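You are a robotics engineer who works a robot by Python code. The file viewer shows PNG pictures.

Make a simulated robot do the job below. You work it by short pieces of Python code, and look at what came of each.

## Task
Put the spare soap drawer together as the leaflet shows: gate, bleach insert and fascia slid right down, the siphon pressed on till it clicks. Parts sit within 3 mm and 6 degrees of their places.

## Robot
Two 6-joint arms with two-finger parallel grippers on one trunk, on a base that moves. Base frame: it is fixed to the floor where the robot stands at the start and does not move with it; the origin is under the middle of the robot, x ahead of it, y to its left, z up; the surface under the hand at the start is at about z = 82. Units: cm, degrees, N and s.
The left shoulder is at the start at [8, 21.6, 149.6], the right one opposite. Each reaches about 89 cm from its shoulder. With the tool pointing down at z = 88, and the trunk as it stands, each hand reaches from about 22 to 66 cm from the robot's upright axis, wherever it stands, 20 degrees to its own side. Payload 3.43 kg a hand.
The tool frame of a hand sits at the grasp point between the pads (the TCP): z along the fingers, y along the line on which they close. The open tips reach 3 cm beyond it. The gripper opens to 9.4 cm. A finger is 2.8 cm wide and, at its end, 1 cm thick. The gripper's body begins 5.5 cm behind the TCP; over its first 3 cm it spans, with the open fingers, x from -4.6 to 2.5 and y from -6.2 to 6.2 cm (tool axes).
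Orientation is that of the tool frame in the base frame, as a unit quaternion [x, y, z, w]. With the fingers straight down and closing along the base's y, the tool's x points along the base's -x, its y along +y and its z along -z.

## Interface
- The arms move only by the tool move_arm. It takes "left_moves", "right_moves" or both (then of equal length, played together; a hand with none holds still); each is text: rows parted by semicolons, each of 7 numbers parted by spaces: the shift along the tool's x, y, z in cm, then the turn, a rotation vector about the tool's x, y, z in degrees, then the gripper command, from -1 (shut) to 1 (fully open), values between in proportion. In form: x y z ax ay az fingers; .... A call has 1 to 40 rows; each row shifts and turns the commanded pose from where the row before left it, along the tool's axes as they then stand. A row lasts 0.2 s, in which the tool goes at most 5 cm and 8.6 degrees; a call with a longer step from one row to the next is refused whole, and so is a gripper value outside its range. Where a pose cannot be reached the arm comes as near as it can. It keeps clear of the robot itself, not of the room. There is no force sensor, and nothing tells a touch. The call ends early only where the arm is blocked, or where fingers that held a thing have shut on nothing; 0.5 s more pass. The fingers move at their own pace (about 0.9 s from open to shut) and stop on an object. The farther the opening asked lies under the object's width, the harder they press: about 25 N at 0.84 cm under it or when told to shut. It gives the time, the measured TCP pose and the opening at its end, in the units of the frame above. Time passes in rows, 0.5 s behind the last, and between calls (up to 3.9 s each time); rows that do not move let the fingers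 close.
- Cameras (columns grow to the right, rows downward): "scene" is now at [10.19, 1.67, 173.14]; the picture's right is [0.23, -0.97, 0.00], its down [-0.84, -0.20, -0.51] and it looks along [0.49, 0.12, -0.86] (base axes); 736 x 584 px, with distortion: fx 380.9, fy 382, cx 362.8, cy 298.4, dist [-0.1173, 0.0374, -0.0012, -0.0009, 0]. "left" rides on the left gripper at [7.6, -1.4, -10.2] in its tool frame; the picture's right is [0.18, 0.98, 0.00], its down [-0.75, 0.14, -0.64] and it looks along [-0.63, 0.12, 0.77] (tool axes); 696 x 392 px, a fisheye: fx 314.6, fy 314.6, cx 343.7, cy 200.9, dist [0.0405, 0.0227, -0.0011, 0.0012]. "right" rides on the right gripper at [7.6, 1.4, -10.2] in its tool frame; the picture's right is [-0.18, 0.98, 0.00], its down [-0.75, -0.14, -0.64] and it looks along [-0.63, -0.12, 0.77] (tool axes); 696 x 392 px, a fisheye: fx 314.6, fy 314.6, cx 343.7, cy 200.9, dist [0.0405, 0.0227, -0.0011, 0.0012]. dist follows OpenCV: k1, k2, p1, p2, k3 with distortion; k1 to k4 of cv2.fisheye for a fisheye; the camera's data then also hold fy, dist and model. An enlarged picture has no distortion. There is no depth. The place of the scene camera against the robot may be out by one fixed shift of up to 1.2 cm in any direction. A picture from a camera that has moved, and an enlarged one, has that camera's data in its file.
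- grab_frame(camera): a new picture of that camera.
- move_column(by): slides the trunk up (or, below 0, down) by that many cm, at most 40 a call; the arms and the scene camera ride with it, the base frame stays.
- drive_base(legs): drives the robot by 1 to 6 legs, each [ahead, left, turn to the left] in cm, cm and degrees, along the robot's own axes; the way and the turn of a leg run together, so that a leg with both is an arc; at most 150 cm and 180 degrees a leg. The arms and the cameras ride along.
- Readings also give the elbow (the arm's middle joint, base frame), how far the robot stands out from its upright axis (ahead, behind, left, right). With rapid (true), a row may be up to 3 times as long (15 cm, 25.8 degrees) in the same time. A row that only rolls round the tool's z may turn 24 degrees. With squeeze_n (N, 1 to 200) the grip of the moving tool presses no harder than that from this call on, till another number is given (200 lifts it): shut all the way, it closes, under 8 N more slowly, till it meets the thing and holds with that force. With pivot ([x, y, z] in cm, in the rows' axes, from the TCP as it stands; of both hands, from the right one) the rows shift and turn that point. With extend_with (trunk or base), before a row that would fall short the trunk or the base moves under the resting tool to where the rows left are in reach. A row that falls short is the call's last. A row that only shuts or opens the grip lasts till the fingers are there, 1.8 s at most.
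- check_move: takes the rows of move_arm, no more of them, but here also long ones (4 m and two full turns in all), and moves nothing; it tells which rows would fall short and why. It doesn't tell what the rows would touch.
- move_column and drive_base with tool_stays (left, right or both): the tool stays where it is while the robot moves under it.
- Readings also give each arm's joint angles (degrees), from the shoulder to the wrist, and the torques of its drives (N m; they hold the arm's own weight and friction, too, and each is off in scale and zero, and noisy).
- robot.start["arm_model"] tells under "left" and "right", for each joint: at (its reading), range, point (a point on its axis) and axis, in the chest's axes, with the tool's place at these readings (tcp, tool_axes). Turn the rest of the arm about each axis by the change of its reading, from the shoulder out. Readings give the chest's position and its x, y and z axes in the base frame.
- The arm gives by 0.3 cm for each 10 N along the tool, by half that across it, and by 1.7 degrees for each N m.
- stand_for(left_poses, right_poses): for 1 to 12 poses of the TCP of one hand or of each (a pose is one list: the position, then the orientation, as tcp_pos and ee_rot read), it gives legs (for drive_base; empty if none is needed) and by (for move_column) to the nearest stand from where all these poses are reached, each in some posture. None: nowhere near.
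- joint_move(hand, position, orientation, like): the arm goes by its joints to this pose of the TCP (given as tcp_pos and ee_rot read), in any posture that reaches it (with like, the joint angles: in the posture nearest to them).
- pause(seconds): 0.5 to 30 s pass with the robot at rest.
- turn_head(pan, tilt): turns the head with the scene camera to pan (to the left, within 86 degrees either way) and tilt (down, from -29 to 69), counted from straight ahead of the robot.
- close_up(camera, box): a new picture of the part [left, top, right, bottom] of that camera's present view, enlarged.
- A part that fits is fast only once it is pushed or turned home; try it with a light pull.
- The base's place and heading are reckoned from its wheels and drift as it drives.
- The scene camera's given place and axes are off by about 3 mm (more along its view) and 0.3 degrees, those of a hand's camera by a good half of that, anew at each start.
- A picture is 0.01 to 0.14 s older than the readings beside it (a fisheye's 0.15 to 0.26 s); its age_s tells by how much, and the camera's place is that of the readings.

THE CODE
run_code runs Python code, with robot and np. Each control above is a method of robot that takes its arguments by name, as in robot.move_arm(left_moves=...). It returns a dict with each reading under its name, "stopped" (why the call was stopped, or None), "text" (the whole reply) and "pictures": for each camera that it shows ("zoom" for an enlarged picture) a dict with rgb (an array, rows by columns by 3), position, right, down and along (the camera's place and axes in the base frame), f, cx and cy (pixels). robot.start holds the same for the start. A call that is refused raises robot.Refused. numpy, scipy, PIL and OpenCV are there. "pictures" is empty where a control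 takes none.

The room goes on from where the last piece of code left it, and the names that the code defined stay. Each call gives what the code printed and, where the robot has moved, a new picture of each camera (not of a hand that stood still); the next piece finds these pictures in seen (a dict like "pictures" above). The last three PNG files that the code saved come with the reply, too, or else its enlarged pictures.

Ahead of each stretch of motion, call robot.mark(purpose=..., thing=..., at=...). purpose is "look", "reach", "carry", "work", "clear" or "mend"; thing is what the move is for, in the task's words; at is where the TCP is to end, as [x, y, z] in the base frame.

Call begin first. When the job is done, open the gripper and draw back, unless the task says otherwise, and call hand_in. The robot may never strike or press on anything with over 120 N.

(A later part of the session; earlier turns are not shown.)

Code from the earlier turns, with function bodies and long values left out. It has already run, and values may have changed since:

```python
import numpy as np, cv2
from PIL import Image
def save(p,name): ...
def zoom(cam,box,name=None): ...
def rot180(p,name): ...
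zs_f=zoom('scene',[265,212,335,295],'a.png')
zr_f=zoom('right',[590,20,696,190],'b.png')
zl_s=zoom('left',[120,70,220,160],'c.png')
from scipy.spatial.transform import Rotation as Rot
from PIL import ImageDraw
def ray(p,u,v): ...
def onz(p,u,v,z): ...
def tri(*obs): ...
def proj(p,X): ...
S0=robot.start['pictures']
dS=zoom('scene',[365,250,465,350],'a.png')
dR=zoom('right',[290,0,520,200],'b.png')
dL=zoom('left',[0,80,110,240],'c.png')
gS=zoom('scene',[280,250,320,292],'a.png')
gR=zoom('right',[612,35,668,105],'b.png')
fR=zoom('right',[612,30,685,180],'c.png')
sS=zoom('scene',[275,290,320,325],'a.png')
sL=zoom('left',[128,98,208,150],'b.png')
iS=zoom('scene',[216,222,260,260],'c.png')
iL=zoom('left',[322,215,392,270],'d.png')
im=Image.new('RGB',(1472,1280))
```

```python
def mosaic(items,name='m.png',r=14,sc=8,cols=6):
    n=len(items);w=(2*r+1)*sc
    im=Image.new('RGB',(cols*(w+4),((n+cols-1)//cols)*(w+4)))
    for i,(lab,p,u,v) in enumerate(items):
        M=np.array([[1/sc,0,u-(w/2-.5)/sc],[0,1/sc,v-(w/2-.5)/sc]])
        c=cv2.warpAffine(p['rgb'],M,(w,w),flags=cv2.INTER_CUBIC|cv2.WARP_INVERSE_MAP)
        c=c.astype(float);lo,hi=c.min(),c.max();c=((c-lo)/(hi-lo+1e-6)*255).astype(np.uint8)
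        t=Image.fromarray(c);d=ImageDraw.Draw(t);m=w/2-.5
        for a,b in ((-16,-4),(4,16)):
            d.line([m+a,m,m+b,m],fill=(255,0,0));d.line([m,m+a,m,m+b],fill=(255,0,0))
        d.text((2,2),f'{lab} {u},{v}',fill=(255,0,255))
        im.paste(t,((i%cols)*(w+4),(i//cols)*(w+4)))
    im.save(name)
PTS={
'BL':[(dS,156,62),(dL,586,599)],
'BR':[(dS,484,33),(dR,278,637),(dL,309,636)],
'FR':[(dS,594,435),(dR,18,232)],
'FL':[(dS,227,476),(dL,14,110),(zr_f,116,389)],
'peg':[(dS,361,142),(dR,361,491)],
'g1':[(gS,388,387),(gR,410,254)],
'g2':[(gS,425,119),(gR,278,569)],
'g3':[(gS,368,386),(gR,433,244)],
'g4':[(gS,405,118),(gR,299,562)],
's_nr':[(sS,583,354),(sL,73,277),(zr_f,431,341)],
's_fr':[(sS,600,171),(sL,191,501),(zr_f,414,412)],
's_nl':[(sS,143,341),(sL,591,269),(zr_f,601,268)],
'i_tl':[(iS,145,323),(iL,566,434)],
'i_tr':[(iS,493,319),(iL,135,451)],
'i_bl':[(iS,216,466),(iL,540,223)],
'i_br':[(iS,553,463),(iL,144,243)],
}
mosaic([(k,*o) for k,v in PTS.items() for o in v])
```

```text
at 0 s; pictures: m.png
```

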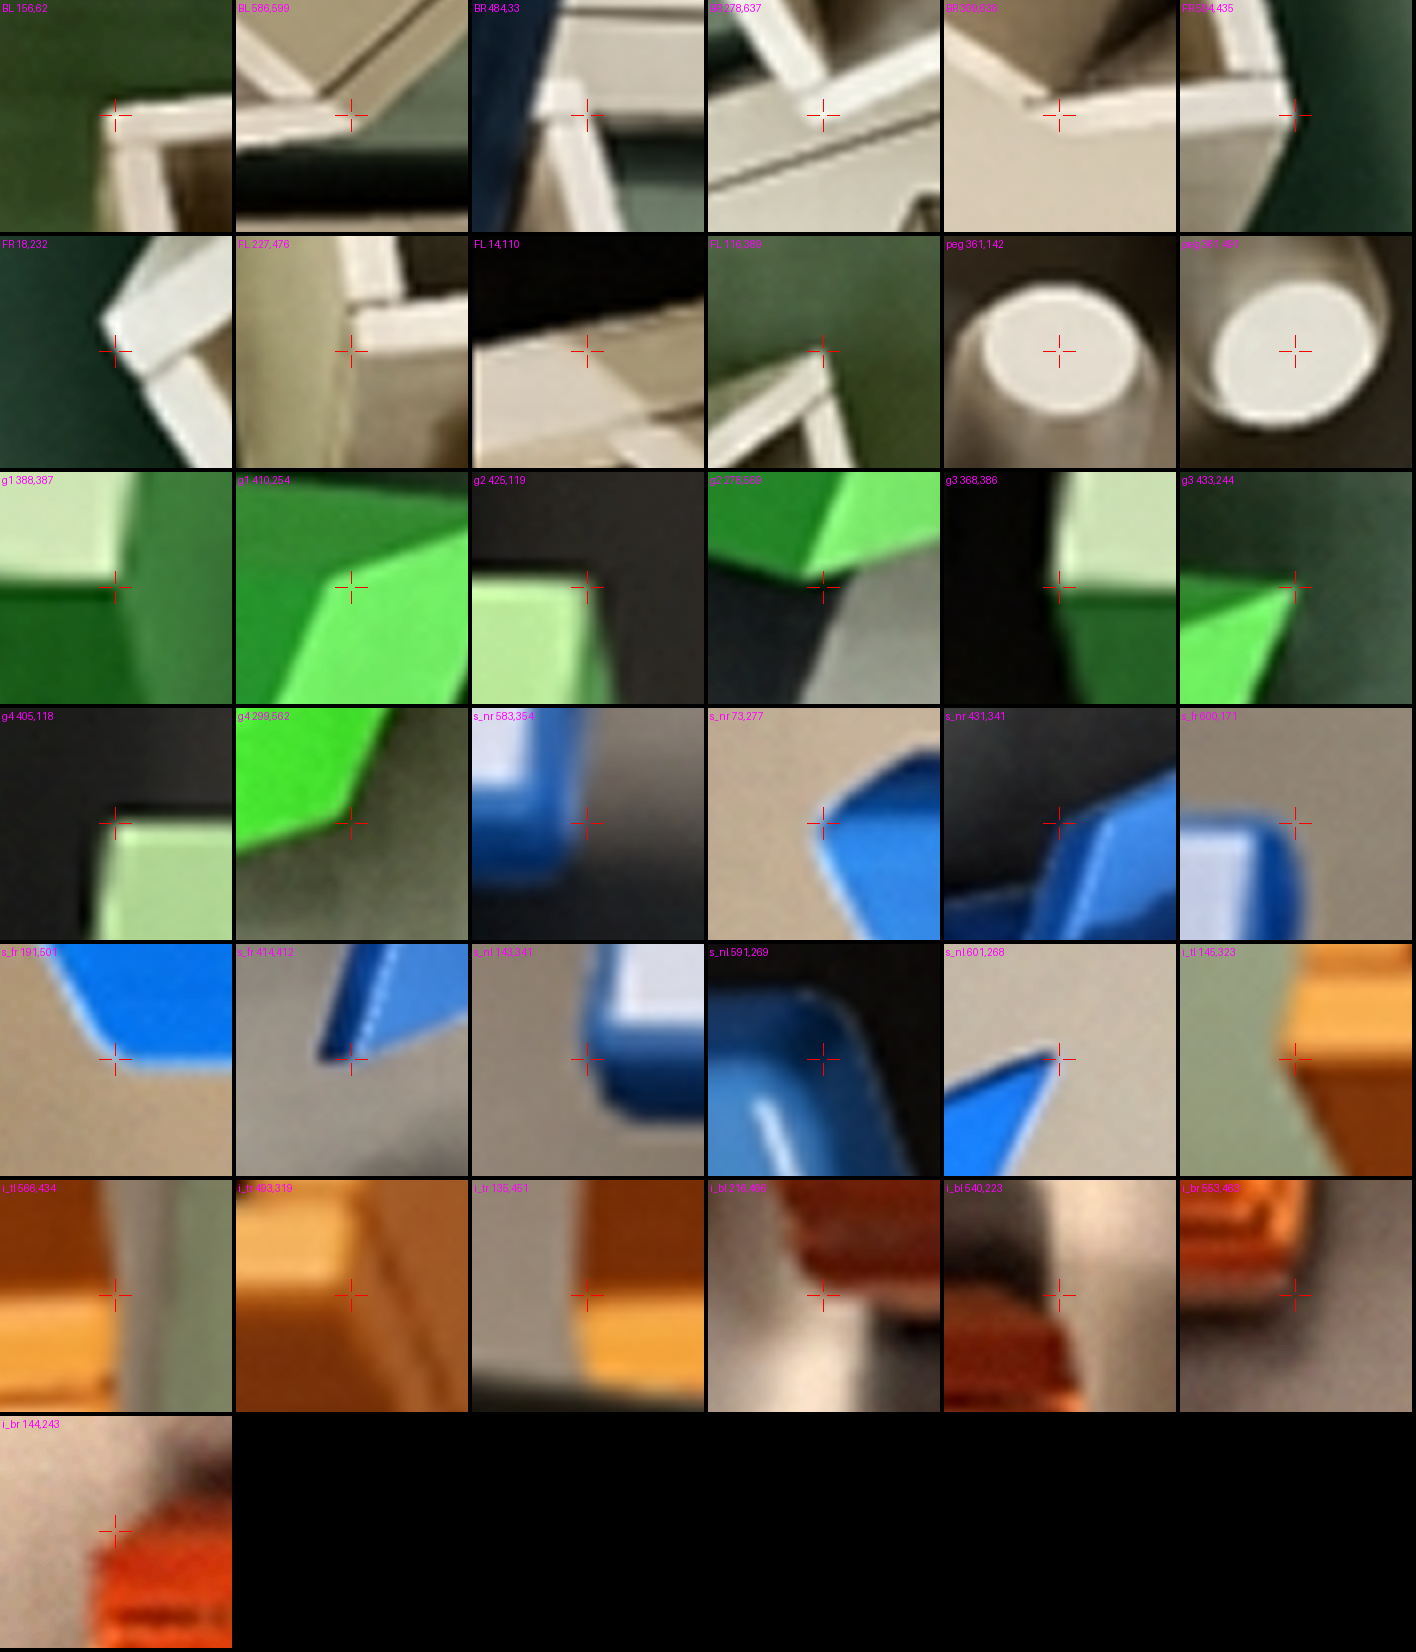

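```python
from scipy.optimize import least_squares
for p in (dS,gS,sS,iS,zs_f): p['cam']='scene'
for p in (dR,gR,fR,zr_f): p['cam']='right'
for p in (dL,sL,iL,zl_s): p['cam']='left'
for c in S0: S0[c]['cam']=c
def zoom(cam,box,name=None):
    p=robot.close_up(camera=cam,box=[int(round(b)) for b in box])['pictures']['zoom'];p['cam']=cam
    if name: save(p,name)
    return p
CAL={c:np.zeros(6) for c in ('scene','left','right')}
def corr(p,cal=None):
    c=(cal or CAL)[p['cam']]
    A=np.stack([p['right'],p['down'],p['along']],1)
    U,_,Vt=np.linalg.svd(A);A=U@Vt
    B=A@Rot.from_rotvec(np.radians(c[3:])).as_matrix()
    q=dict(p);q['position']=np.array(p['position'])+A@c[:3];q['right'],q['down'],q['along']=B.T
    return q
PTS={
'BL':[(dS,154.5,61),(dL,586.5,601)],
'BR':[(dS,483,28.5),(dR,277,638.5),(dL,310,638.5)],
'FR':[(dS,594,435),(dR,16.5,228)],
'FL':[(dS,227.5,476.5),(dL,9.5,107.5),(zr_f,116,389)],
'peg':[(dS,361.2,141.8),(dR,360.7,491.3)],
'g1':[(gS,388,386.5),(gR,407.3,253.3)],
'g2':[(gS,425.3,117.8),(gR,276,568)],
'g3':[(gS,367.7,385.5),(gR,433.3,243.7)],
'g4':[(gS,404.3,117.3),(gR,297.8,561.3)],
's_nr':[(sS,582,353),(sL,71,276.5),(zr_f,436,340.5)],
's_fr':[(sS,601,170.5),(sL,191,502),(zr_f,414,412.3)],
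's_nl':[(sS,142,341.5),(sL,590,268),(zr_f,601,267.5)],
'i_tl':[(iS,143,323),(iL,566,433.5)],
'i_tr':[(iS,492.5,318),(iL,133.5,451.5)],
'i_bl':[(iS,215,466),(iL,539,221.5)],
'i_br':[(iS,552,463),(iL,142,241)],
}
def bundle(PTS,extra=None):
    keys=list(PTS);cams=['scene','left','right']
    X0=np.array([tri(*[(corr(p),u,v) for p,u,v in PTS[k]])[0] for k in keys])
    def f(x):
        cal={c:x[6*i:6*i+6] for i,c in enumerate(cams)};X=dict(zip(keys,x[18:].reshape(-1,3)))
        r=[];cache={}
        for k in keys:
            for p,u,v in PTS[k]:
                if id(p) not in cache: cache[id(p)]=corr(p,cal)
                o,d=ray(cache[id(p)],u,v);e=X[k]-o;r+=list((e-d*(e@d))/0.04)
        r+=list(cal['scene']/np.array([.8,.8,.8,.3,.3,.3]))
        for c in cams[1:]: r+=list(cal[c]/np.array([.15,.15,.2,.2,.2,.2]))
        if extra: r+=list(extra(X))
        return np.array(r)
    s=least_squares(f,np.r_[np.concatenate([CAL[c] for c in cams]),X0.ravel()])
    cal={c:s.x[6*i:6*i+6] for i,c in enumerate(cams)};X=dict(zip(keys,s.x[18:].reshape(-1,3)))
    return cal,X,s
def ex(X):
    r=[]
    for g in (['BL','BR','FR','FL'],['g1','g2','g3','g4'],['i_tl','i_tr'],['i_bl','i_br']):
        z=np.array([X[k][2] for k in g]);r+=list((z-z.mean())/0.03)
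    r+=list((X['i_tl']-X['i_bl'])[:2]/0.04)+list((X['i_tr']-X['i_br'])[:2]/0.04)
    r+=list((X['BL']-X['BR']-X['FL']+X['FR'])[:2]/0.04)
    return r
cal,X,s=bundle(PTS,ex);print(cal,s.cost)
CAL=cal
for k in X: print(k,X[k],tri(*[(corr(p),u,v) for p,u,v in PTS[k]])[1])
cov=np.linalg.inv(s.jac.T@s.jac);print(np.sqrt(np.diag(cov))[:30])
```

```text
{'scene': array([-0.39,  0.92, -0.3 , -0.24, -0.13, -0.17]), 'left': array([-0.03, -0.03, -0.  ,  0.05, -0.11,  0.08]), 'right': array([ 0.04,  0.06,  0.02, -0.07,  0.01,  0.02])} 4.461828629522137
BL [70.13 11.82 88.17] [0.0, 0.0]
BR [75.64 -3.06 88.15] [0.02, 0.01, 0.01]
FR [ 55.16 -10.64  88.16] [0.0, 0.0]
FL [49.64  4.25 88.16] [0.02, 0.01, 0.02]
peg [68.68  1.53 86.93] [0.0, 0.0]
g1 [59.91 30.76 87.96] [0.01, 0.01]
g2 [66.16 32.02 87.96] [0.01, 0.01]
g3 [59.83 31.15 87.96] [0.0, 0.0]
g4 [66.09 32.43 87.96] [0.01, 0.01]
s_nr [51.19 25.12 86.93] [0.01, 0.01, 0.01]
s_fr [54.92 25.89 86.95] [0.01, 0.02, 0.01]
s_nl [49.62 32.93 86.88] [0.02, 0.01, 0.02]
i_tl [65.98 56.7  88.02] [0.02, 0.02]
i_tr [67.69 49.97 88.03] [0.01, 0.01]
i_bl [65.98 56.7  83.29] [0.03, 0.03]
i_br [67.69 49.97 83.29] [0.0, 0.0]
[0.31 0.31 0.31 0.18 0.17 0.12 0.15 0.13 0.15 0.13 0.13 0.12 0.14 0.13 0.15 0.16 0.15 0.12 0.21 0.14 0.21 0.23 0.17 0.21 0.17 0.18 0.21 0.15 0.15 0.21]
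at 0 s; pictures: none, as the robot has not moved
```

```python
def Rz(deg): return Rot.from_euler('z',deg,degrees=True).as_matrix()
D0=(X['FL']+X['FR'])/2; D0[2]=0
dv=(X['BL']+X['BR']-X['FL']-X['FR'])/2; DH=np.degrees(np.arctan2(dv[1],dv[0])); ZT=88.16
print(D0,DH,np.linalg.norm(dv),np.linalg.norm(X['FL']-X['FR']))
def d2w(a,b,z): return D0+Rz(DH)@np.array([a,b,z])
def w2d(P): return Rz(DH).T@(np.array(P)-D0)
def rect(p,O,e1,e2,r1,r2,ppc=40,grid=1,name=None):
    # image right = e1, image up = e2
    s=np.arange(r1[0],r1[1],1/ppc);t=np.arange(r2[1],r2[0],-1/ppc)
    S,T=np.meshgrid(s,t);P=np.array(O)+S.reshape(-1,1)*np.array(e1)+T.reshape(-1,1)*np.array(e2)
    uv=proj(corr(p),P).reshape(len(t),len(s),2).astype(np.float32)
    c=cv2.remap(p['rgb'],uv[...,0],uv[...,1],cv2.INTER_CUBIC)
    im=Image.fromarray(c);d=ImageDraw.Draw(im)
    if grid:
        for a in np.arange(np.ceil(r1[0]/grid)*grid,r1[1],grid):
            x=(a-r1[0])*ppc;d.text((x-4,0),f'{a:g}',fill=(255,0,255))
            for b in np.arange(np.ceil(r2[0]/grid)*grid,r2[1],grid):
                y=(r2[1]-b)*ppc;d.line([x-2,y,x+2,y],fill=(255,0,0));d.line([x,y-2,x,y+2],fill=(255,0,0))
        for b in np.arange(np.ceil(r2[0]/grid)*grid,r2[1],grid): d.text((0,(r2[1]-b)*ppc-5),f'{b:g}',fill=(255,0,255))
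    if name: im.save(name)
    return im
def hcat(ims,name):
    im=Image.new('RGB',(sum(i.width+4 for i in ims),max(i.height for i in ims)));x=0
    for i in ims: im.paste(i,(x,0));x+=i.width+4
    im.save(name)
ea=Rz(DH)[:,0];eb=Rz(DH)[:,1];ez=np.array([0,0,1.])
hcat([rect(p,d2w(0,0,ZT),-eb,ea,(-9,9),(-3,23)) for p in (dS,dR)],'m.png')
print('peg',w2d(X['peg']))
```

```text
[52.4 -3.2  0. ] 20.305821094417013 21.840624179229437 15.874116246770457
peg [16.91 -1.21 86.93]
at 0 s; pictures: m.png
```

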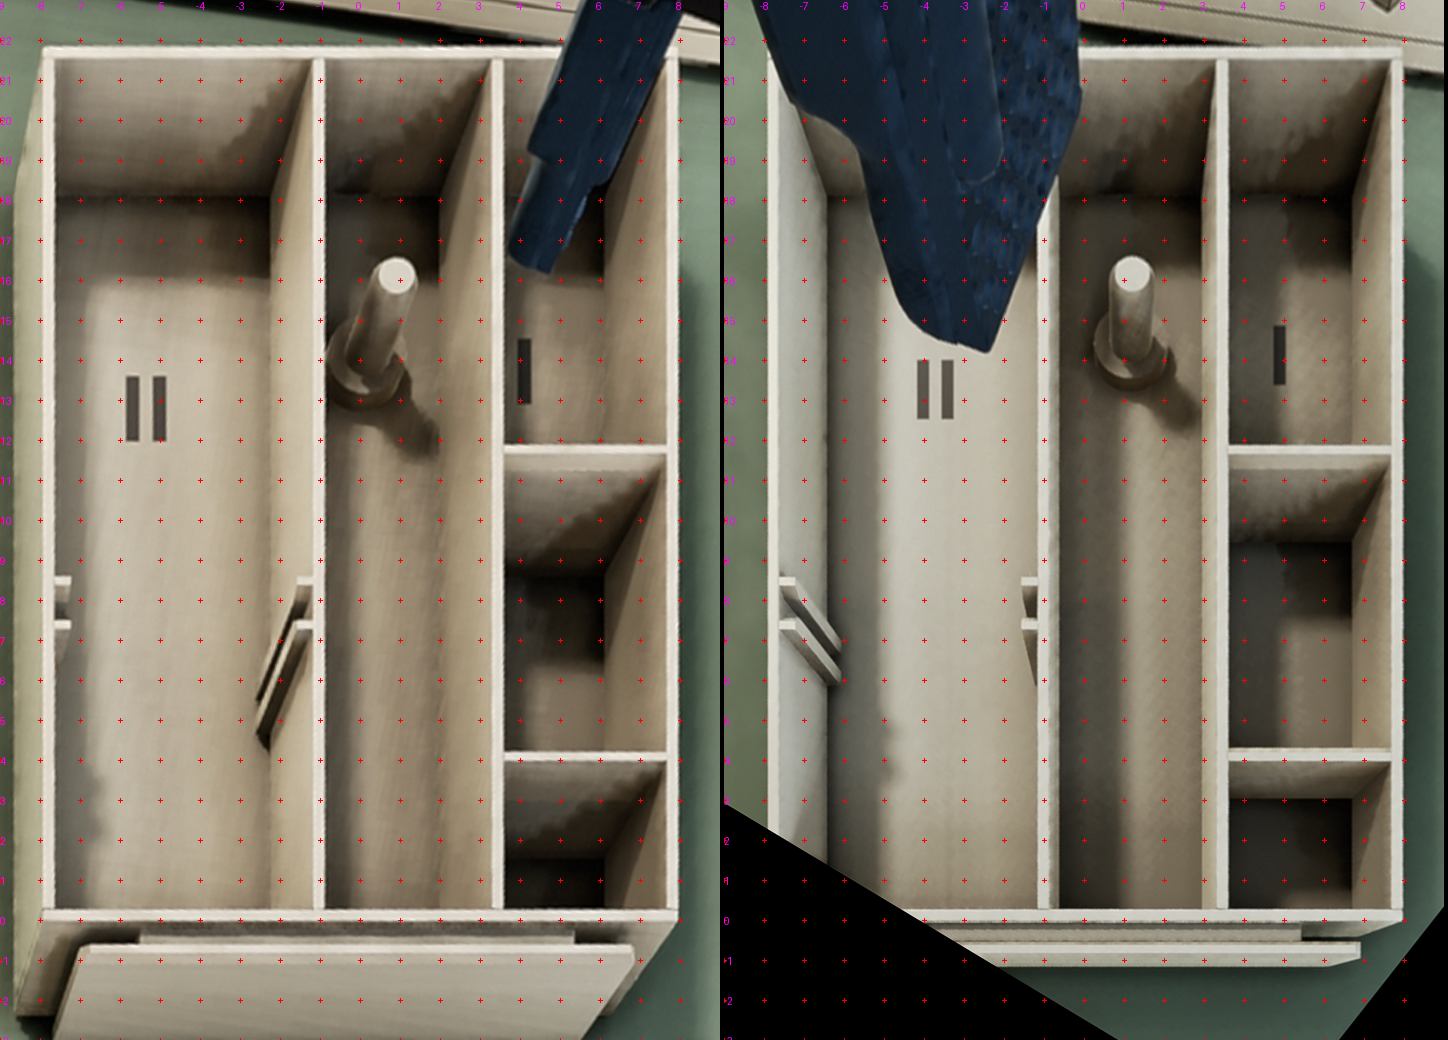

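```python
def zoom_at(cam,P,half,name=None,base=None):
    b=base or robot.grab_frame(camera=cam)['pictures'][cam];b['cam']=cam
    u,v=proj(corr(b),P)[0];H,W=b['rgb'].shape[:2]
    return zoom(cam,[max(0,u-half),max(0,v-half),min(W,u+half),min(H,v+half)],name)
slotR=zoom_at('right',d2w(7.95,4.4,87),45,'a.png')
railR=zoom_at('right',d2w(-0.5,-5.5,87),25,'b.png')
railL=zoom_at('left',d2w(-0.5,6.5,86),22,'c.png')
```

```text
at 0 s; pictures: a.png, b.png, c.png
```

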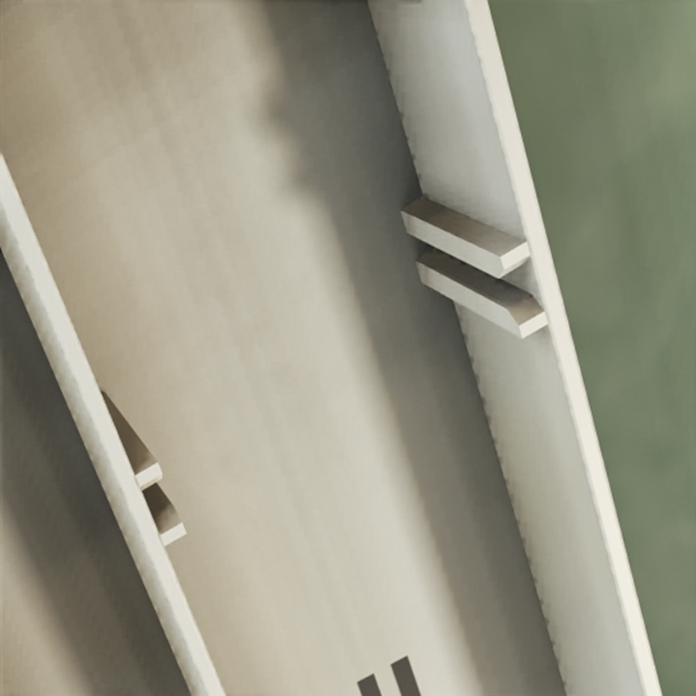

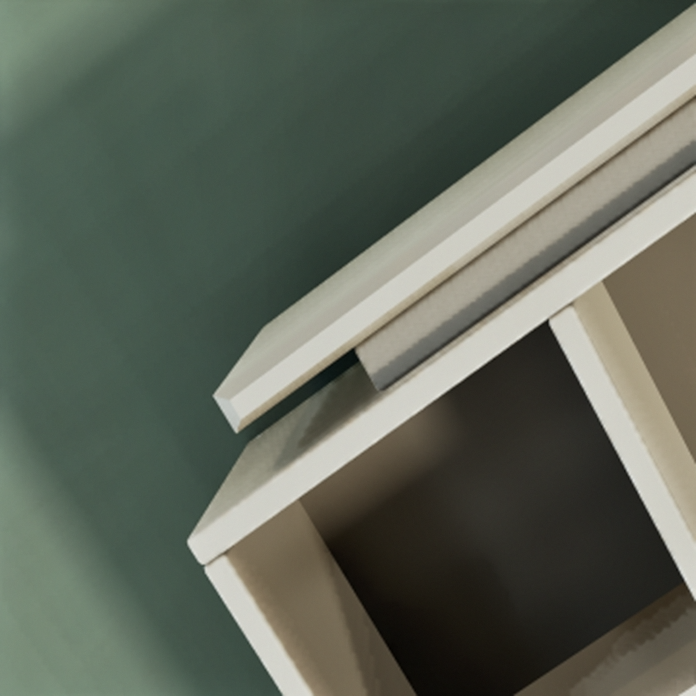

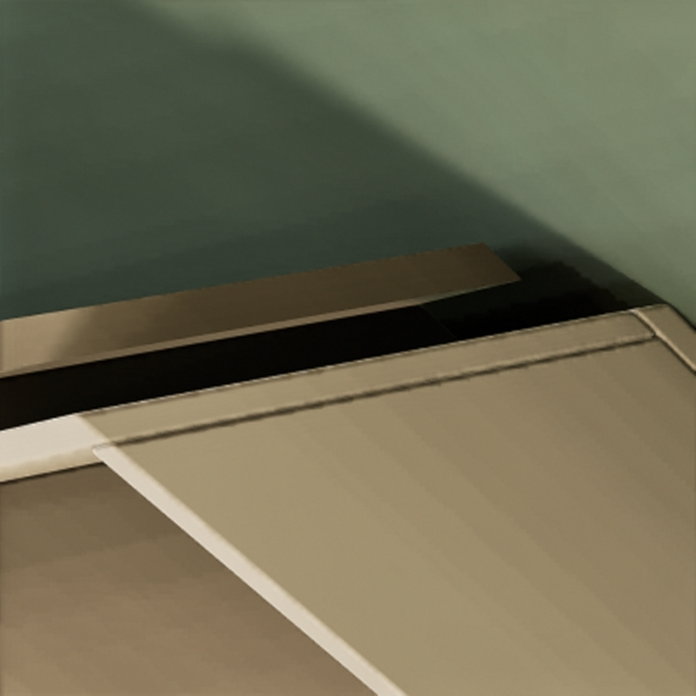

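```python
def T(*obs): 
    x,r=tri(*[(corr(p),u,v) for p,u,v in obs]);return x,r
def Z(p,u,v,z): return onz(corr(p),u,v,z)
def onplane(p,u,v,O,n):
    o,d=ray(corr(p),u,v);return o+d*((np.array(O)-o)@n)/(d@n)
# gate
G0=(X['g1']+X['g2']+X['g3']+X['g4'])/4; gv=X['g2']+X['g4']-X['g1']-X['g3']; GH=np.degrees(np.arctan2(gv[1],gv[0]))
print('gate',G0,GH,np.linalg.norm(gv)/2)
g1=Rz(GH)[:,0];g2=Rz(GH)[:,1]
Gb=np.array([G0[0],G0[1],0])
ims=[rect(gR,Gb-0.2*g2,g1,ez,(-4.5,4.5),(82,92),ppc=70)]
# rail
for nm,o in dict(railTR=[(dS,573,452),(railR,238,418)],railTRf=[(dS,571,457),(railR,225,400)],railBRf=[(dS,555,507),(railR,264,327)],neck=[(dS,536,451),(railR,380,391)],FRb=[(dS,568,490),(railR,253,440)],
   railBLf=[(dS,246,543),(railL,483,243)],FLb=[(dS,221,530),(railL,661,304)],rib1=[(slotR,503,271),(dS,217,322)],rib2=[(slotR,520,323),(dS,213.5,306)],
   floorII=[(dS,227,202.5),(dR,467,391)]).items():
    x,r=T(*o);print(nm,w2d(x),r)
# fascia
print('fascia near top front',T((gS,277,330),(fR,497,159)),'far top front',T((zs_f,375,55),(fR,238,672)),'near top back',T((gS,207,328),(fR,555,136)))
print('fascia far bottom front',T((zs_f,398,173),(fR,86,586)),'near bottom front',T((gS,335,528),(fR,240,140)))
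print('gate tab near front',T((gS,395,245),(gR,455,378)),'far front',T((gS,409,141),(gR,405,506)),'near back',T((gS,356,243),(gR,503,363)))
ims.append(rect(gS,Gb+ez*90.3,-g2,g1,(-7,3),(-5,5),ppc=70))
hcat(ims,'m.png')
```

```text
gate [63.   31.59 87.96] 11.463183935394303 6.3852270768188895
railTR [-0.63 -6.84 88.11] [0.04, 0.04]
railTRf [-0.8  -6.82 87.96] [0.03, 0.03]
railBRf [-0.9 -7.  83. ] [0.04, 0.04]
neck [ 0.   -5.56 87.23] [0.03, 0.03]
FRb [ 0.   -7.88 82.64] [0.04, 0.04]
railBLf [-0.9   6.93 82.97] [0.03, 0.03]
FLb [-0.01  7.89 82.64] [0.03, 0.03]
rib1 [ 7.51  7.22 88.13] [0.01, 0.01]
rib2 [ 8.34  7.25 88.14] [0.03, 0.03]
floorII [16.84  4.95 83.01] [0.06, 0.06]
fascia near top front (array([59.3 , 32.43, 90.27]), [0.04, 0.04]) far top front (array([77.53, 36.35, 90.37]), [0.02, 0.02]) near top back (array([59.06, 33.76, 90.16]), [0.0, 0.0])
fascia far bottom front (array([77.36, 36.31, 83.14]), [0.03, 0.03]) near bottom front (array([59.26, 32.37, 83.21]), [0.02, 0.02])
gate tab near front (array([61.86, 30.97, 89.86]), [0.03, 0.03]) far front (array([64.22, 31.43, 90.01]), [0.01, 0.01]) near back (array([61.74, 31.72, 89.85]), [0.03, 0.03])
at 0 s; pictures: m.png
```

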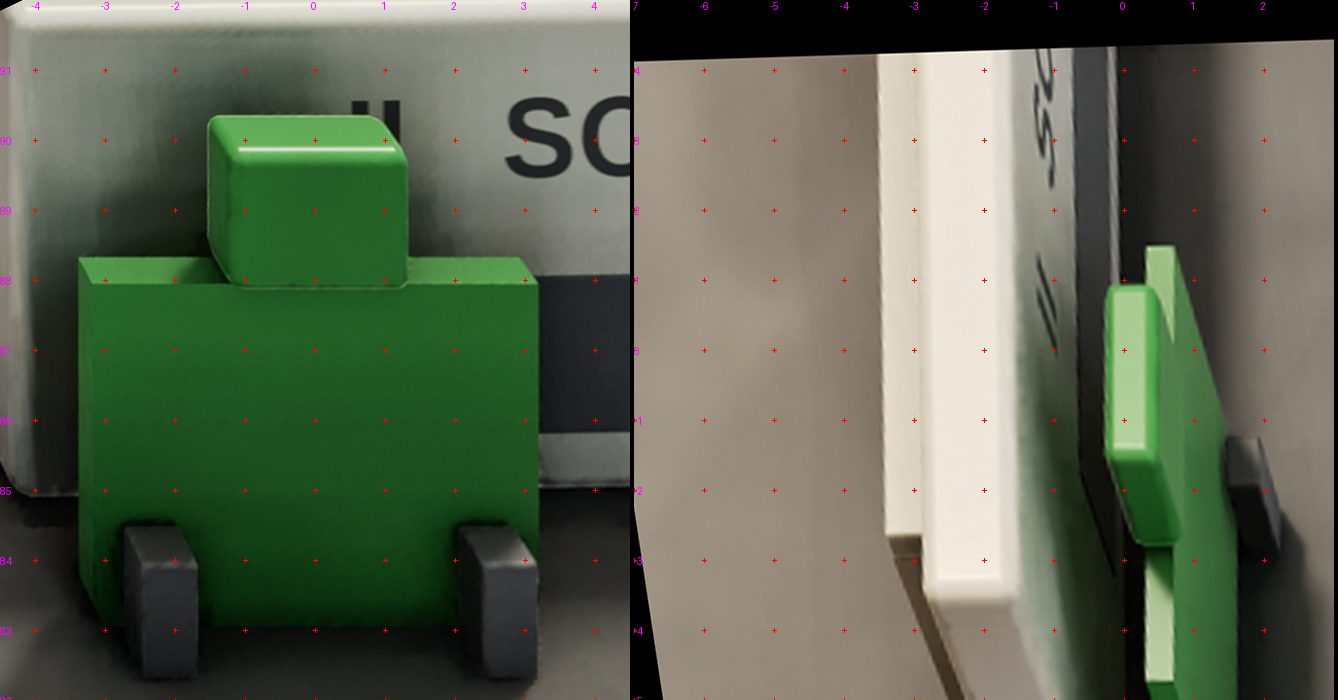

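```python
sc=S0['scene']
print('table corners',[Z(sc,u,v,82.65) for u,v in ((541,368),(300,366),(224,202))])
# insert
ic=[Z(iS,u,v,88.03) for u,v in ((143,323),(492.5,318),(519,166),(176,171))];print('insert',np.array(ic),np.mean(ic,0),[np.linalg.norm(ic[i]-ic[i-1]) for i in range(4)])
I0=np.mean(ic,0);iv=ic[0]+ic[3]-ic[1]-ic[2];IH=np.degrees(np.arctan2(iv[1],iv[0]));print(IH)
i1=Rz(IH)[:,0];i2=Rz(IH)[:,1]
for u,v in ((291,218),(311,130)): 
    x=onplane(iS,u,v,I0,i1);print('handle',x,Rz(IH).T@(x-I0))
# siphon
print('tab',T((sS,382,222),(sL,283,416)),T((sS,548,226),(sL,84,422)),T((sS,554,197),(sL,105,465)),T((sS,386,191),(sL,303,463)))
print('tube bottom near',Z(sS,505,409,83.07),Z(sL,347,235,83.07))
fL=zoom('scene',[180,235,235,305],'a.png');fRr=zoom('scene',[410,210,475,280],'b.png')
zz=zoom('right',[640,0,696,40],'c.png')
```

```text
table corners [array([ 50.97, -34.96,  82.65]), array([37.86, 24.8 , 82.65]), array([85.72, 67.03, 82.65])]
insert [[65.97 56.67 88.03]
 [67.69 49.94 88.03]
 [71.47 50.91 88.03]
 [69.75 57.64 88.03]] [68.72 53.79 88.03] [np.float64(3.905592053450655), np.float64(6.9437962232978885), np.float64(3.9102141391001424), np.float64(6.939120727948036)]
104.33456726124702
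handle [67.6  53.51 90.23] [0.   1.16 2.2 ]
handle [69.86 54.08 90.12] [ 0.   -1.17  2.09]
tab (array([51.98, 28.88, 88.74]), [0.05, 0.05]) (array([52.58, 25.95, 88.79]), [0.03, 0.03]) (array([53.25, 26.04, 88.76]), [0.02, 0.02]) (array([52.67, 29.02, 88.76]), [0.01, 0.01])
tube bottom near [51.6  27.2  83.07] [51.66 27.21 83.07]
at 0 s; pictures: a.png, b.png, c.png
```

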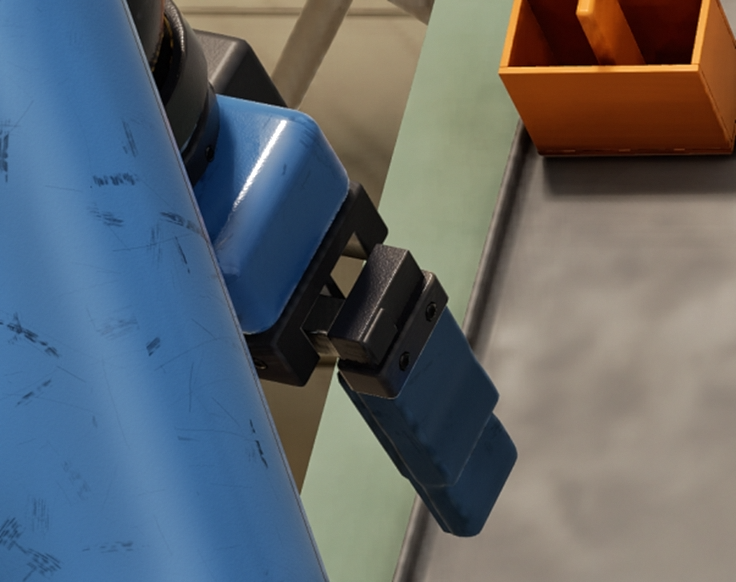

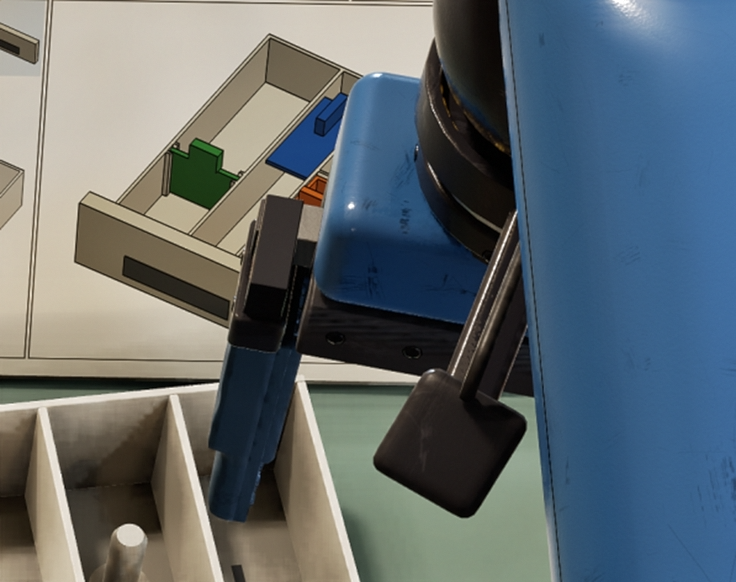

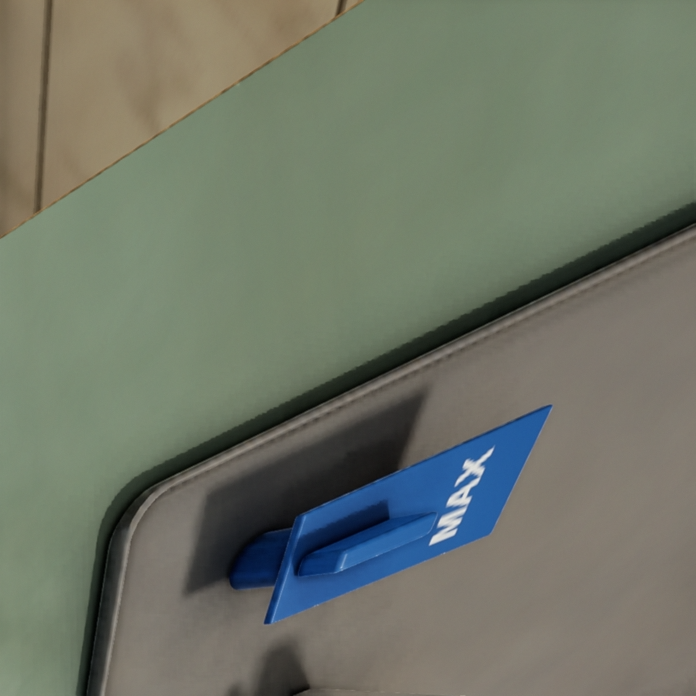

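```python
R0=np.diag([-1.,1,-1])
def Rtool(psi): return Rz(psi)@R0
def quat(R): return Rot.from_matrix(R).as_quat()
AM=robot.start['arm_model']
def fk(hand,q,chest=(0.1,-0.06,149.51),Rc=np.eye(3),allp=False):
    m=AM[hand];R=np.eye(3);t=np.zeros(3);pts=[]
    for i in range(7):
        ax=np.array(m['axis'][i]);pt=np.array(m['point'][i]);pts.append(Rc@(R@pt+t)+chest)
        if np.linalg.norm(ax)<.5: continue
        Ri=Rot.from_rotvec(ax/np.linalg.norm(ax)*np.radians(q[i]-m['at'][i])).as_matrix()
        t=t+R@(pt-Ri@pt);R=R@Ri
    P=Rc@(R@np.array(m['tcp'])+t)+chest;Rt=Rc@R@np.array(m['tool_axes']).T
    return (P,Rt,np.array(pts)) if allp else (P,Rt)
def ik(hand,P,R,chest=(0.1,-0.06,149.51),Rc=np.eye(3),q0=None):
    m=AM[hand];idx=[0,1,3,4,5,6];rg=np.array(m['range'])[idx]
    q0=np.array(q0 if q0 is not None else m['at'],float)
    def f(x):
        q=np.zeros(7);q[idx]=x;p,r=fk(hand,q,np.array(chest),Rc)
        return np.r_[p-P,np.degrees(Rot.from_matrix(r@R.T).as_rotvec())]
    s=least_squares(f,np.clip(q0[idx],rg[:,0]+.5,rg[:,1]-.5),bounds=(rg[:,0],rg[:,1]))
    q=np.zeros(7);q[idx]=s.x;return q,np.linalg.norm(s.fun)
poses={'gate':([63,31.6,91.2],101.5),'gate_up':([63,31.6,100],101.5),'gateP':(d2w(7.95,4.4,91.1),20.3),'gateP_up':(d2w(7.95,4.4,100),20.3),
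'ins':([68.72,53.79,91],14.3),'ins_up':([68.72,53.79,97],14.3),'insP':(d2w(7.95,-5.62,91),-69.7),'insP_up':(d2w(7.95,-5.62,100),-69.7),
'sip':([52.6,27.5,90.1],-78.6),'sip_up':([52.6,27.5,99],-78.6),'sipP':(d2w(16.9,-1.2,90.5),20.3),'sipP_up':(d2w(16.9,-1.2,99),20.3),
'fas':([68.3,35,92],12),'fas_up':([68.3,35,100],12),'fasP':(d2w(-1.5,0,91.5),-69.7),'fasP_up':(d2w(-1.5,0,100),-69.7)}
print(robot.stand_for(left_poses=[list(map(float,np.r_[p,quat(Rtool(a))])) for k,(p,a) in poses.items() if k in ('gate','gateP','ins','ins_up','insP','insP_up','sip','sip_up','sipP_up','fas_up','fasP','fasP_up')]))
for ch in ((0,0,129.5),(0,0,122),(5,0,135),(8,2,138),(8,3,134),(10,4,140)):
    print(ch)
    for k,(p,a) in poses.items():
        q,e=ik('left',np.array(p),Rtool(a),ch);print('  ',k,q.round(0),round(e,1))
print(Z(zr_f,160,120,20),Z(zr_f,160,120,5),Z(zr_f,85,210,10))
```

```text
{'stopped': None, 'text': 'legs: None\nby: None', 'legs': None, 'by': None, 'pictures': {}}
(0, 0, 129.5)
   gate [  10.   38.    0.   74.    0. -112.   91.] 0.0
   gate_up [  10.   47.    0.   69.    0. -115.   91.] 4.4
   gateP [ -20.   34.    0.   81.    0. -115.   40.] 0.1
   gateP_up [ -20.   43.    0.   73.    0. -115.   40.] 6.3
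   ins [ 28.  69.   0.  12.  -0. -81. -14.] 2.6
   ins_up [ 28.  74.   0.  12.  -0. -86. -14.] 1.3
   insP [ -27.   46.    0.   58.    0. -105.  -43.] 0.0
   insP_up [ -27.   52.    0.   64.    0. -115.  -43.] 0.9
   sip [   8.   20.    0.   96.    0. -115.  -86.] 3.7
   sip_up [   8.   27.    0.   92.    0. -115.  -86.] 10.9
   sipP [-18.  56.   0.  39.   0. -95.  39.] 0.0
   sipP_up [ -18.   58.    0.   50.    0. -108.   39.] 0.0
   fas [  13.   50.    0.   53.    0. -103.   -1.] 0.0
   fas_up [  13.   53.    0.   61.    0. -114.   -1.] 0.0
   fasP [ -30.   29.    0.   87.    0. -115.  -39.] 2.5
   fasP_up [ -30.   37.    0.   80.    0. -115.  -39.] 8.8
(0, 0, 122)
   gate [  10.   45.    0.   71.    0. -115.   91.] 3.6
   gate_up [  10.   59.    0.   56.    0. -115.   91.] 8.3
   gateP [ -20.   41.    0.   75.    0. -115.   40.] 5.4
   gateP_up [ -20.   56.    0.   60.    0. -115.   40.] 10.5
   ins [ 28.  75.   0.  12.  -0. -88. -14.] 1.1
   ins_up [ 28.  80.   0.  12.  -0. -93. -14.] 0.5
   insP [ -27.   50.    0.   65.    0. -115.  -43.] 0.0
   insP_up [ -27.   63.    0.   52.    0. -115.  -43.] 4.3
   sip [   8.   25.    0.   93.    0. -115.  -86.] 9.8
   sip_up [   8.   37.    0.   83.    0. -115.  -86.] 16.6
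   sipP [ -18.   57.    0.   50.    0. -107.   39.] 0.0
   sipP_up [ -18.   64.    0.   51.    0. -115.   39.] 0.6
   fas [  13.   53.    0.   60.    0. -113.   -1.] 0.0
   fas_up [  13.   64.    0.   51.    0. -115.   -1.] 2.9
   fasP [ -30.   36.    0.   81.    0. -115.  -39.] 8.1
   fasP_up [ -30.   51.    0.   67.    0. -115.  -39.] 13.6
(5, 0, 135)
   gate [  11.   27.    0.   82.    0. -110.   90.] 0.0
   gate_up [  11.   33.    0.   83.    0. -115.   90.] 4.1
   gateP [ -21.   24.    0.   88.    0. -112.   42.] 0.0
   gateP_up [ -21.   30.    0.   87.    0. -115.   42.] 5.4
   ins [ 30.  64.   0.  12.  -0. -77. -16.] 0.2
   ins_up [ 30.  57.   0.  38.  -0. -95. -16.] 0.0
   insP [ -29.   36.    0.   68.    0. -103.  -41.] 0.0
   insP_up [ -29.   40.    0.   75.    0. -115.  -41.] 0.9
   sip [   9.   10.    0.  105.    0. -115.  -87.] 0.5
   sip_up [   9.   13.    0.  106.    0. -115.  -87.] 8.3
   sipP [-20.  43.   0.  54.   0. -97.  40.] 0.0
   sipP_up [ -20.   45.    0.   66.    0. -110.   40.] 0.0
   fas [  14.   38.    0.   65.    0. -103.   -2.] 0.0
   fas_up [  14.   41.    0.   74.    0. -115.   -2.] 0.2
   fasP [ -34.   19.    0.   96.    0. -115.  -36.] 0.0
   fasP_up [ -34.   24.    0.   94.    0. -115.  -36.] 7.0
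(8, 2, 138)
   gate [  10.   21.    0.   87.    0. -108.   92.] 0.0
   gate_up [  10.   25.    0.   91.    0. -115.   92.] 3.6
   gateP [ -25.   19.    0.   89.    0. -108.   45.] 0.0
   gateP_up [ -25.   24.    0.   93.    0. -115.   45.] 4.0
   ins [ 30.  47.   0.  41.  -0. -88. -16.] 0.0
   ins_up [  30.   47.    0.   53.   -0. -100.  -16.] 0.0
   insP [ -33.   32.    0.   68.    0. -100.  -37.] 0.0
   insP_up [ -33.   35.    0.   79.    0. -115.  -37.] 0.0
   sip [   6.    4.    0.  108.    0. -112.  -85.] 0.0
   sip_up [   6.    5.    0.  112.    0. -115.  -85.] 6.4
   sipP [-23.  38.   0.  58.   0. -95.  43.] 0.0
   sipP_up [ -23.   40.    0.   70.    0. -109.   43.] 0.0
   fas [  12.   31.    0.   72.    0. -103.   -0.] 0.0
   fas_up [  12.   34.    0.   81.    0. -115.   -0.] 0.3
   fasP [ -38.   16.    0.   95.    0. -111.  -32.] 0.0
   fasP_up [ -38.   20.    0.   97.    0. -115.  -32.] 5.1
(8, 3, 134)
   gate [   9.   22.    0.   92.    0. -115.   93.] 0.0
   gate_up [   9.   28.    0.   89.    0. -115.   93.] 6.8
   gateP [ -26.   22.    0.   93.    0. -115.   47.] 0.0
   gateP_up [ -26.   28.    0.   90.    0. -115.   47.] 7.0
   ins [ 29.  45.   0.  52.  -0. -97. -15.] 0.0
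   ins_up [  29.   47.    0.   60.   -0. -107.  -15.] 0.0
   insP [ -33.   34.    0.   72.    0. -106.  -36.] 0.0
   insP_up [ -33.   40.    0.   76.    0. -115.  -36.] 2.3
   sip [   5.    5.    0.  111.    0. -115.  -83.] 2.1
   sip_up [   5.    6.    0.  113.    0. -115.  -83.] 9.9
   sipP [ -24.   39.    0.   63.    0. -102.   44.] 0.0
   sipP_up [ -24.   42.    0.   72.    0. -115.   44.] 0.0
   fas [  11.   32.    0.   78.    0. -110.    1.] 0.0
   fas_up [  11.   38.    0.   78.    0. -115.    1.] 3.4
   fasP [ -39.   18.    0.   97.    0. -115.  -31.] 1.1
   fasP_up [ -39.   24.    0.   94.    0. -115.  -31.] 8.1
(10, 4, 140)
   gate [   8.   17.    0.   90.    0. -106.   94.] 0.0
   gate_up [   8.   20.    0.   96.    0. -115.   94.] 3.0
   gateP [ -28.   17.    0.   88.    0. -106.   49.] 0.0
   gateP_up [ -28.   21.    0.   95.    0. -115.   49.] 2.8
   ins [ 29.  40.   0.  50.  -0. -91. -15.] 0.0
   ins_up [  29.   40.    0.   61.   -0. -102.  -15.] 0.0
   insP [-35.  31.   0.  67.   0. -98. -34.] 0.0
   insP_up [ -35.   33.    0.   79.    0. -112.  -34.] 0.0
   sip [   3.   -0.    0.  109.    0. -109.  -82.] 0.0
   sip_up [   3.    1.    0.  116.    0. -115.  -82.] 4.9
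   sipP [-25.  36.   0.  58.   0. -93.  46.] 0.0
   sipP_up [ -25.   37.    0.   71.    0. -108.   46.] 0.0
   fas [  11.   26.    0.   76.    0. -103.    1.] 0.0
   fas_up [  11.   29.    0.   86.    0. -115.    1.] 0.2
   fasP [ -42.   15.    0.   93.    0. -108.  -28.] 0.0
   fasP_up [ -42.   18.    0.   98.    0. -115.  -28.] 3.5
[18.41 28.98 20.  ] [13.61 34.09  5.  ] [21.91 19.69 10.  ]
at 0 s; pictures: scene
```

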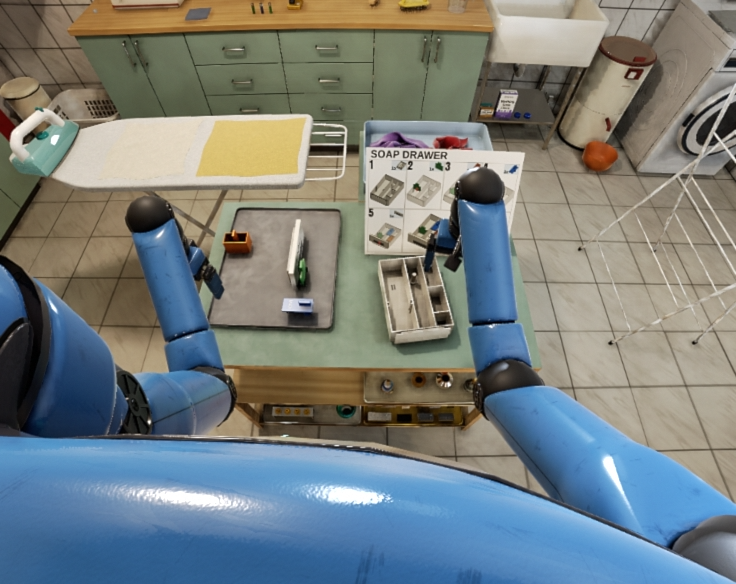

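```python
bR=zoom('right',[380,0,696,12],'a.png')
bL=zoom('left',[0,0,330,12],'b.png')
tS=zoom('scene',[215,350,500,440],'c.png')
```

```text
at 0 s; pictures: a.png, b.png, c.png
```

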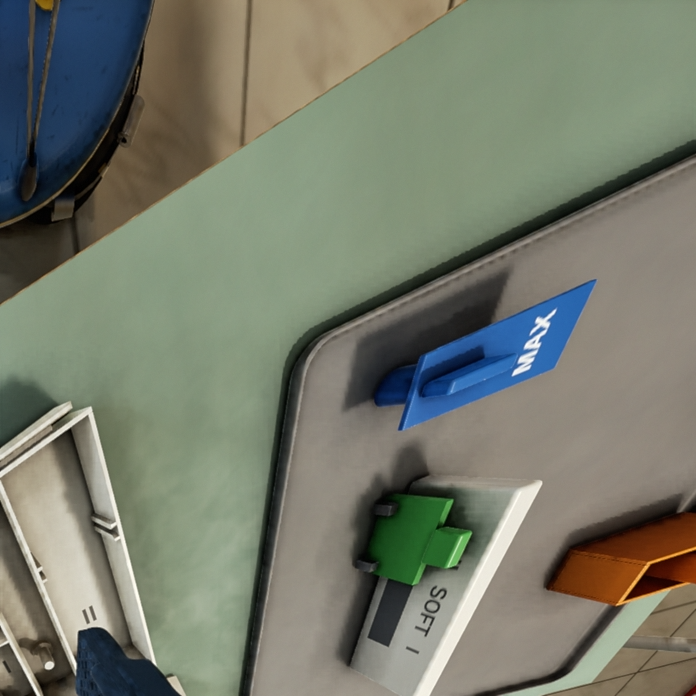

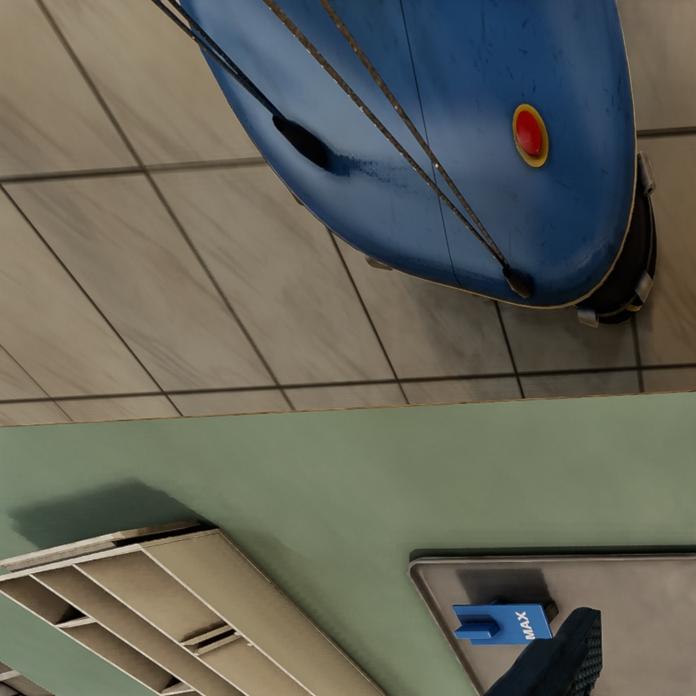

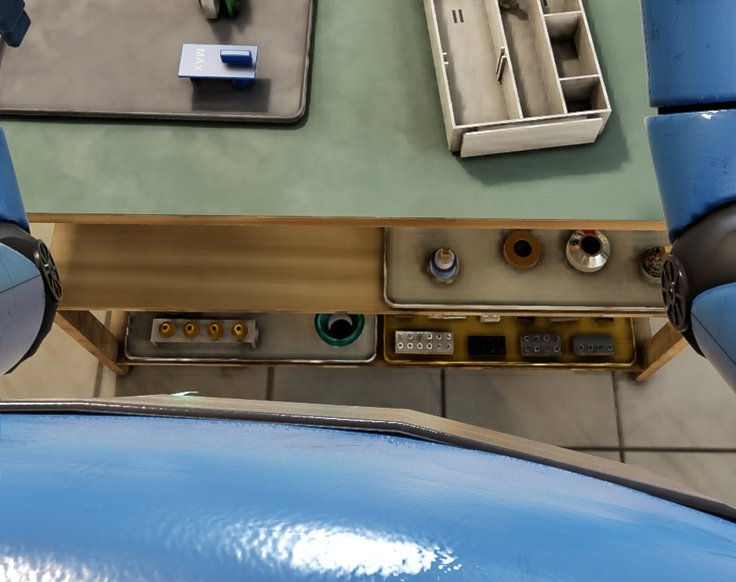

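```python
nT=np.array([np.cos(np.radians(12.4)),np.sin(np.radians(12.4)),0])
for o in ([(bR,64,210),(bL,588,318)],[(bR,28,180),(bL,518,282)],[(bR,132,120),(bL,646,175)]):
    x,r=T(*o);print(x,r,x@nT)
for z in (5,15,25,30): print(z,[round(Z(bL,u,v,z)@nT,1) for u,v in ((615,325),(550,309),(455,290))])
print('leg feet',Z(tS,123,374,0),Z(tS,640,381,0),Z(tS,123,374,0)@nT,Z(tS,640,381,0)@nT,'edge',Z(bL,400,405,82.65)@nT)
```

```text
[23.03 18.89 17.4 ] [0.07, 0.07] 26.552084708200123
[22.65 11.05 29.02] [0.06, 0.06] 24.497501213573003
[11.19 29.46 17.24] [5.49, 5.49] 17.249957682642403
5 [np.float64(25.4), np.float64(22.7), np.float64(19.5)]
15 [np.float64(27.1), np.float64(24.7), np.float64(21.7)]
25 [np.float64(28.8), np.float64(26.6), np.float64(24.0)]
30 [np.float64(29.7), np.float64(27.6), np.float64(25.1)]
leg feet [32.03 53.77  0.  ] [ 51.64 -34.38   0.  ] 42.829659039544964 43.05419567594757 edge 42.131364641276846
at 0 s; pictures: none, as the robot has not moved
```

```python
print('leaflet',Z(dS,74,29,82.9),Z(dL,85,621,82.9), T((corr(sc)|{'cam':'scene'} if False else sc,524,153),(S0['left'],38,392)))
robot.mark(purpose='reach',thing='gate',at=[63.0,31.6,91.2])
r=robot.drive_base(legs=[[8,6,0]]);print(r['text'])
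r=robot.move_column(by=-8);print(r['text'])
ST=r
```

```text
leaflet [74.94 16.85 82.9 ] [ 84.05 -24.29  82.9 ] (array([111.62, -19.24, 104.83]), [6.09, 6.09])
time: 2.0
left_tcp_pos: [51.04, 53.36, 105.03]
left_ee_rot: [-0.001, 1.0, 0.0, 0.0]
left_grip_width: 9.39
left_joint angles: [36.2, 15.0, 0.0, 100.0, 0.0, -115.0, -36.2]
left_joint torques: [0.02, 14.37, -0.22, 6.26, -0.06, -0.14, 0.1]
left_elbow: [26.54, 35.32, 115.45]
right_tcp_pos: [65.74, 0.07, 108.73]
right_ee_rot: [-0.001, 1.0, -0.001, -0.001]
right_grip_width: 9.41
right_joint angles: [-17.2, 30.3, 0.0, 83.2, 0.0, -113.5, 17.2]
right_joint torques: [0.19, 17.45, -0.35, 5.48, 0.03, -0.1, 0.06]
right_elbow: [36.38, -8.79, 120.13]
trunk travel left (down, up): [-82.7, 1.3]
robot x, y, heading: [8.19, 6.05, 0.2]
stands out: [62.8, 39.4, 53.5, 36.0]
chest position: [8.27, 6.08, 149.49]
chest axes: [[1.0, 0.0021, -0.0015], [-0.0021, 1.0, -0.0008], [0.0015, 0.0008, 1.0]]
head pan, tilt: [13.1, 59.5]
time: 3.5
left_tcp_pos: [50.82, 53.27, 97.2]
left_ee_rot: [-0.001, 1.0, 0.0, 0.001]
left_grip_width: 9.39
left_joint angles: [36.3, 15.1, 0.0, 99.9, 0.0, -115.1, -36.3]
left_joint torques: [-0.19, 13.84, -0.03, 6.52, 0.0, 0.02, 0.13]
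left_elbow: [26.2, 35.07, 107.55]
right_tcp_pos: [65.64, -0.08, 100.98]
right_ee_rot: [-0.001, 1.0, 0.0, -0.001]
right_grip_width: 9.41
right_joint angles: [-17.2, 30.3, 0.0, 83.2, 0.0, -113.6, 17.2]
right_joint torques: [-0.3, 16.48, -0.51, 5.74, 0.01, 0.01, 0.12]
right_elbow: [36.65, -9.18, 112.31]
trunk travel left (down, up): [-74.7, 9.3]
robot x, y, heading: [8.17, 6.04, 0.2]
stands out: [62.6, 39.4, 53.4, 36.0]
chest position: [7.96, 6.04, 141.46]
chest axes: [[1.0, 0.002, -0.0002], [-0.002, 1.0, -0.0001], [0.0002, 0.0001, 1.0]]
head pan, tilt: [13.1, 59.5]
at 4 s; pictures: scene, right, left
```

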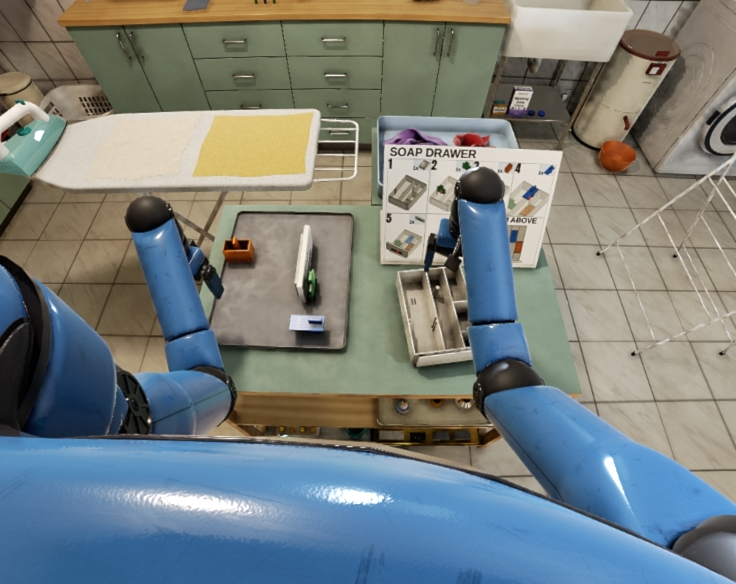

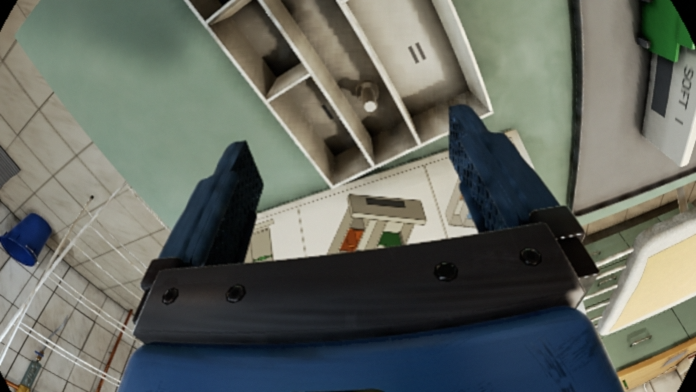

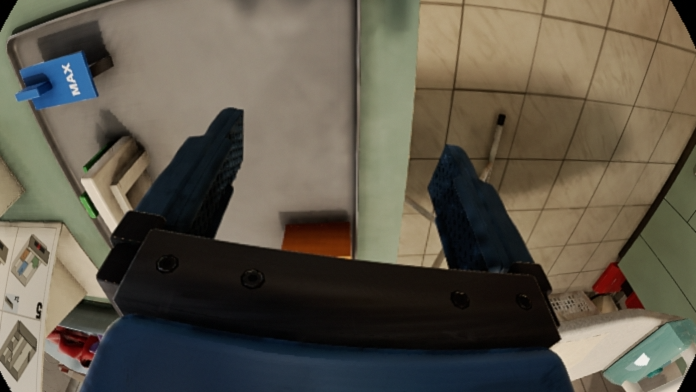

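```python
def base(cam):
    b=robot.grab_frame(camera=cam)['pictures'][cam];b['cam']=cam;return b
B1={c:base(c) for c in ('scene','left','right')}
fL1=zoom('left',[70,125,160,235],'a.png')
dR1=zoom('right',[170,0,500,195],'b.png')
gR1=zoom('right',[630,0,696,70])
dS1=zoom('scene',[385,265,485,370])
gS1=zoom_at('scene',G0,22,base=B1['scene'])
sS1=zoom_at('scene',[52.3,29.4,87],22,base=B1['scene'])
iS1=zoom_at('scene',I0,22,base=B1['scene'])
sL1=zoom('left',[8,40,115,118])
iL1=zoom('left',[275,210,360,265])
dL1=zoom('left',[0,120,40,230])
items=[]
NEW=[dR1,gR1,dS1,gS1,sS1,iS1,sL1,iL1,dL1]
for k in X:
    for j,p in enumerate(NEW):
        u,v=proj(corr(p),X[k])[0];H,W=p['rgb'].shape[:2]
        if 5<u<W-5 and 5<v<H-5: items.append((f'{k}/{j}',p,round(u),round(v)))
mosaic(items,r=28,sc=4)
```

```text
at 4 s; pictures: a.png, b.png, m.png
```

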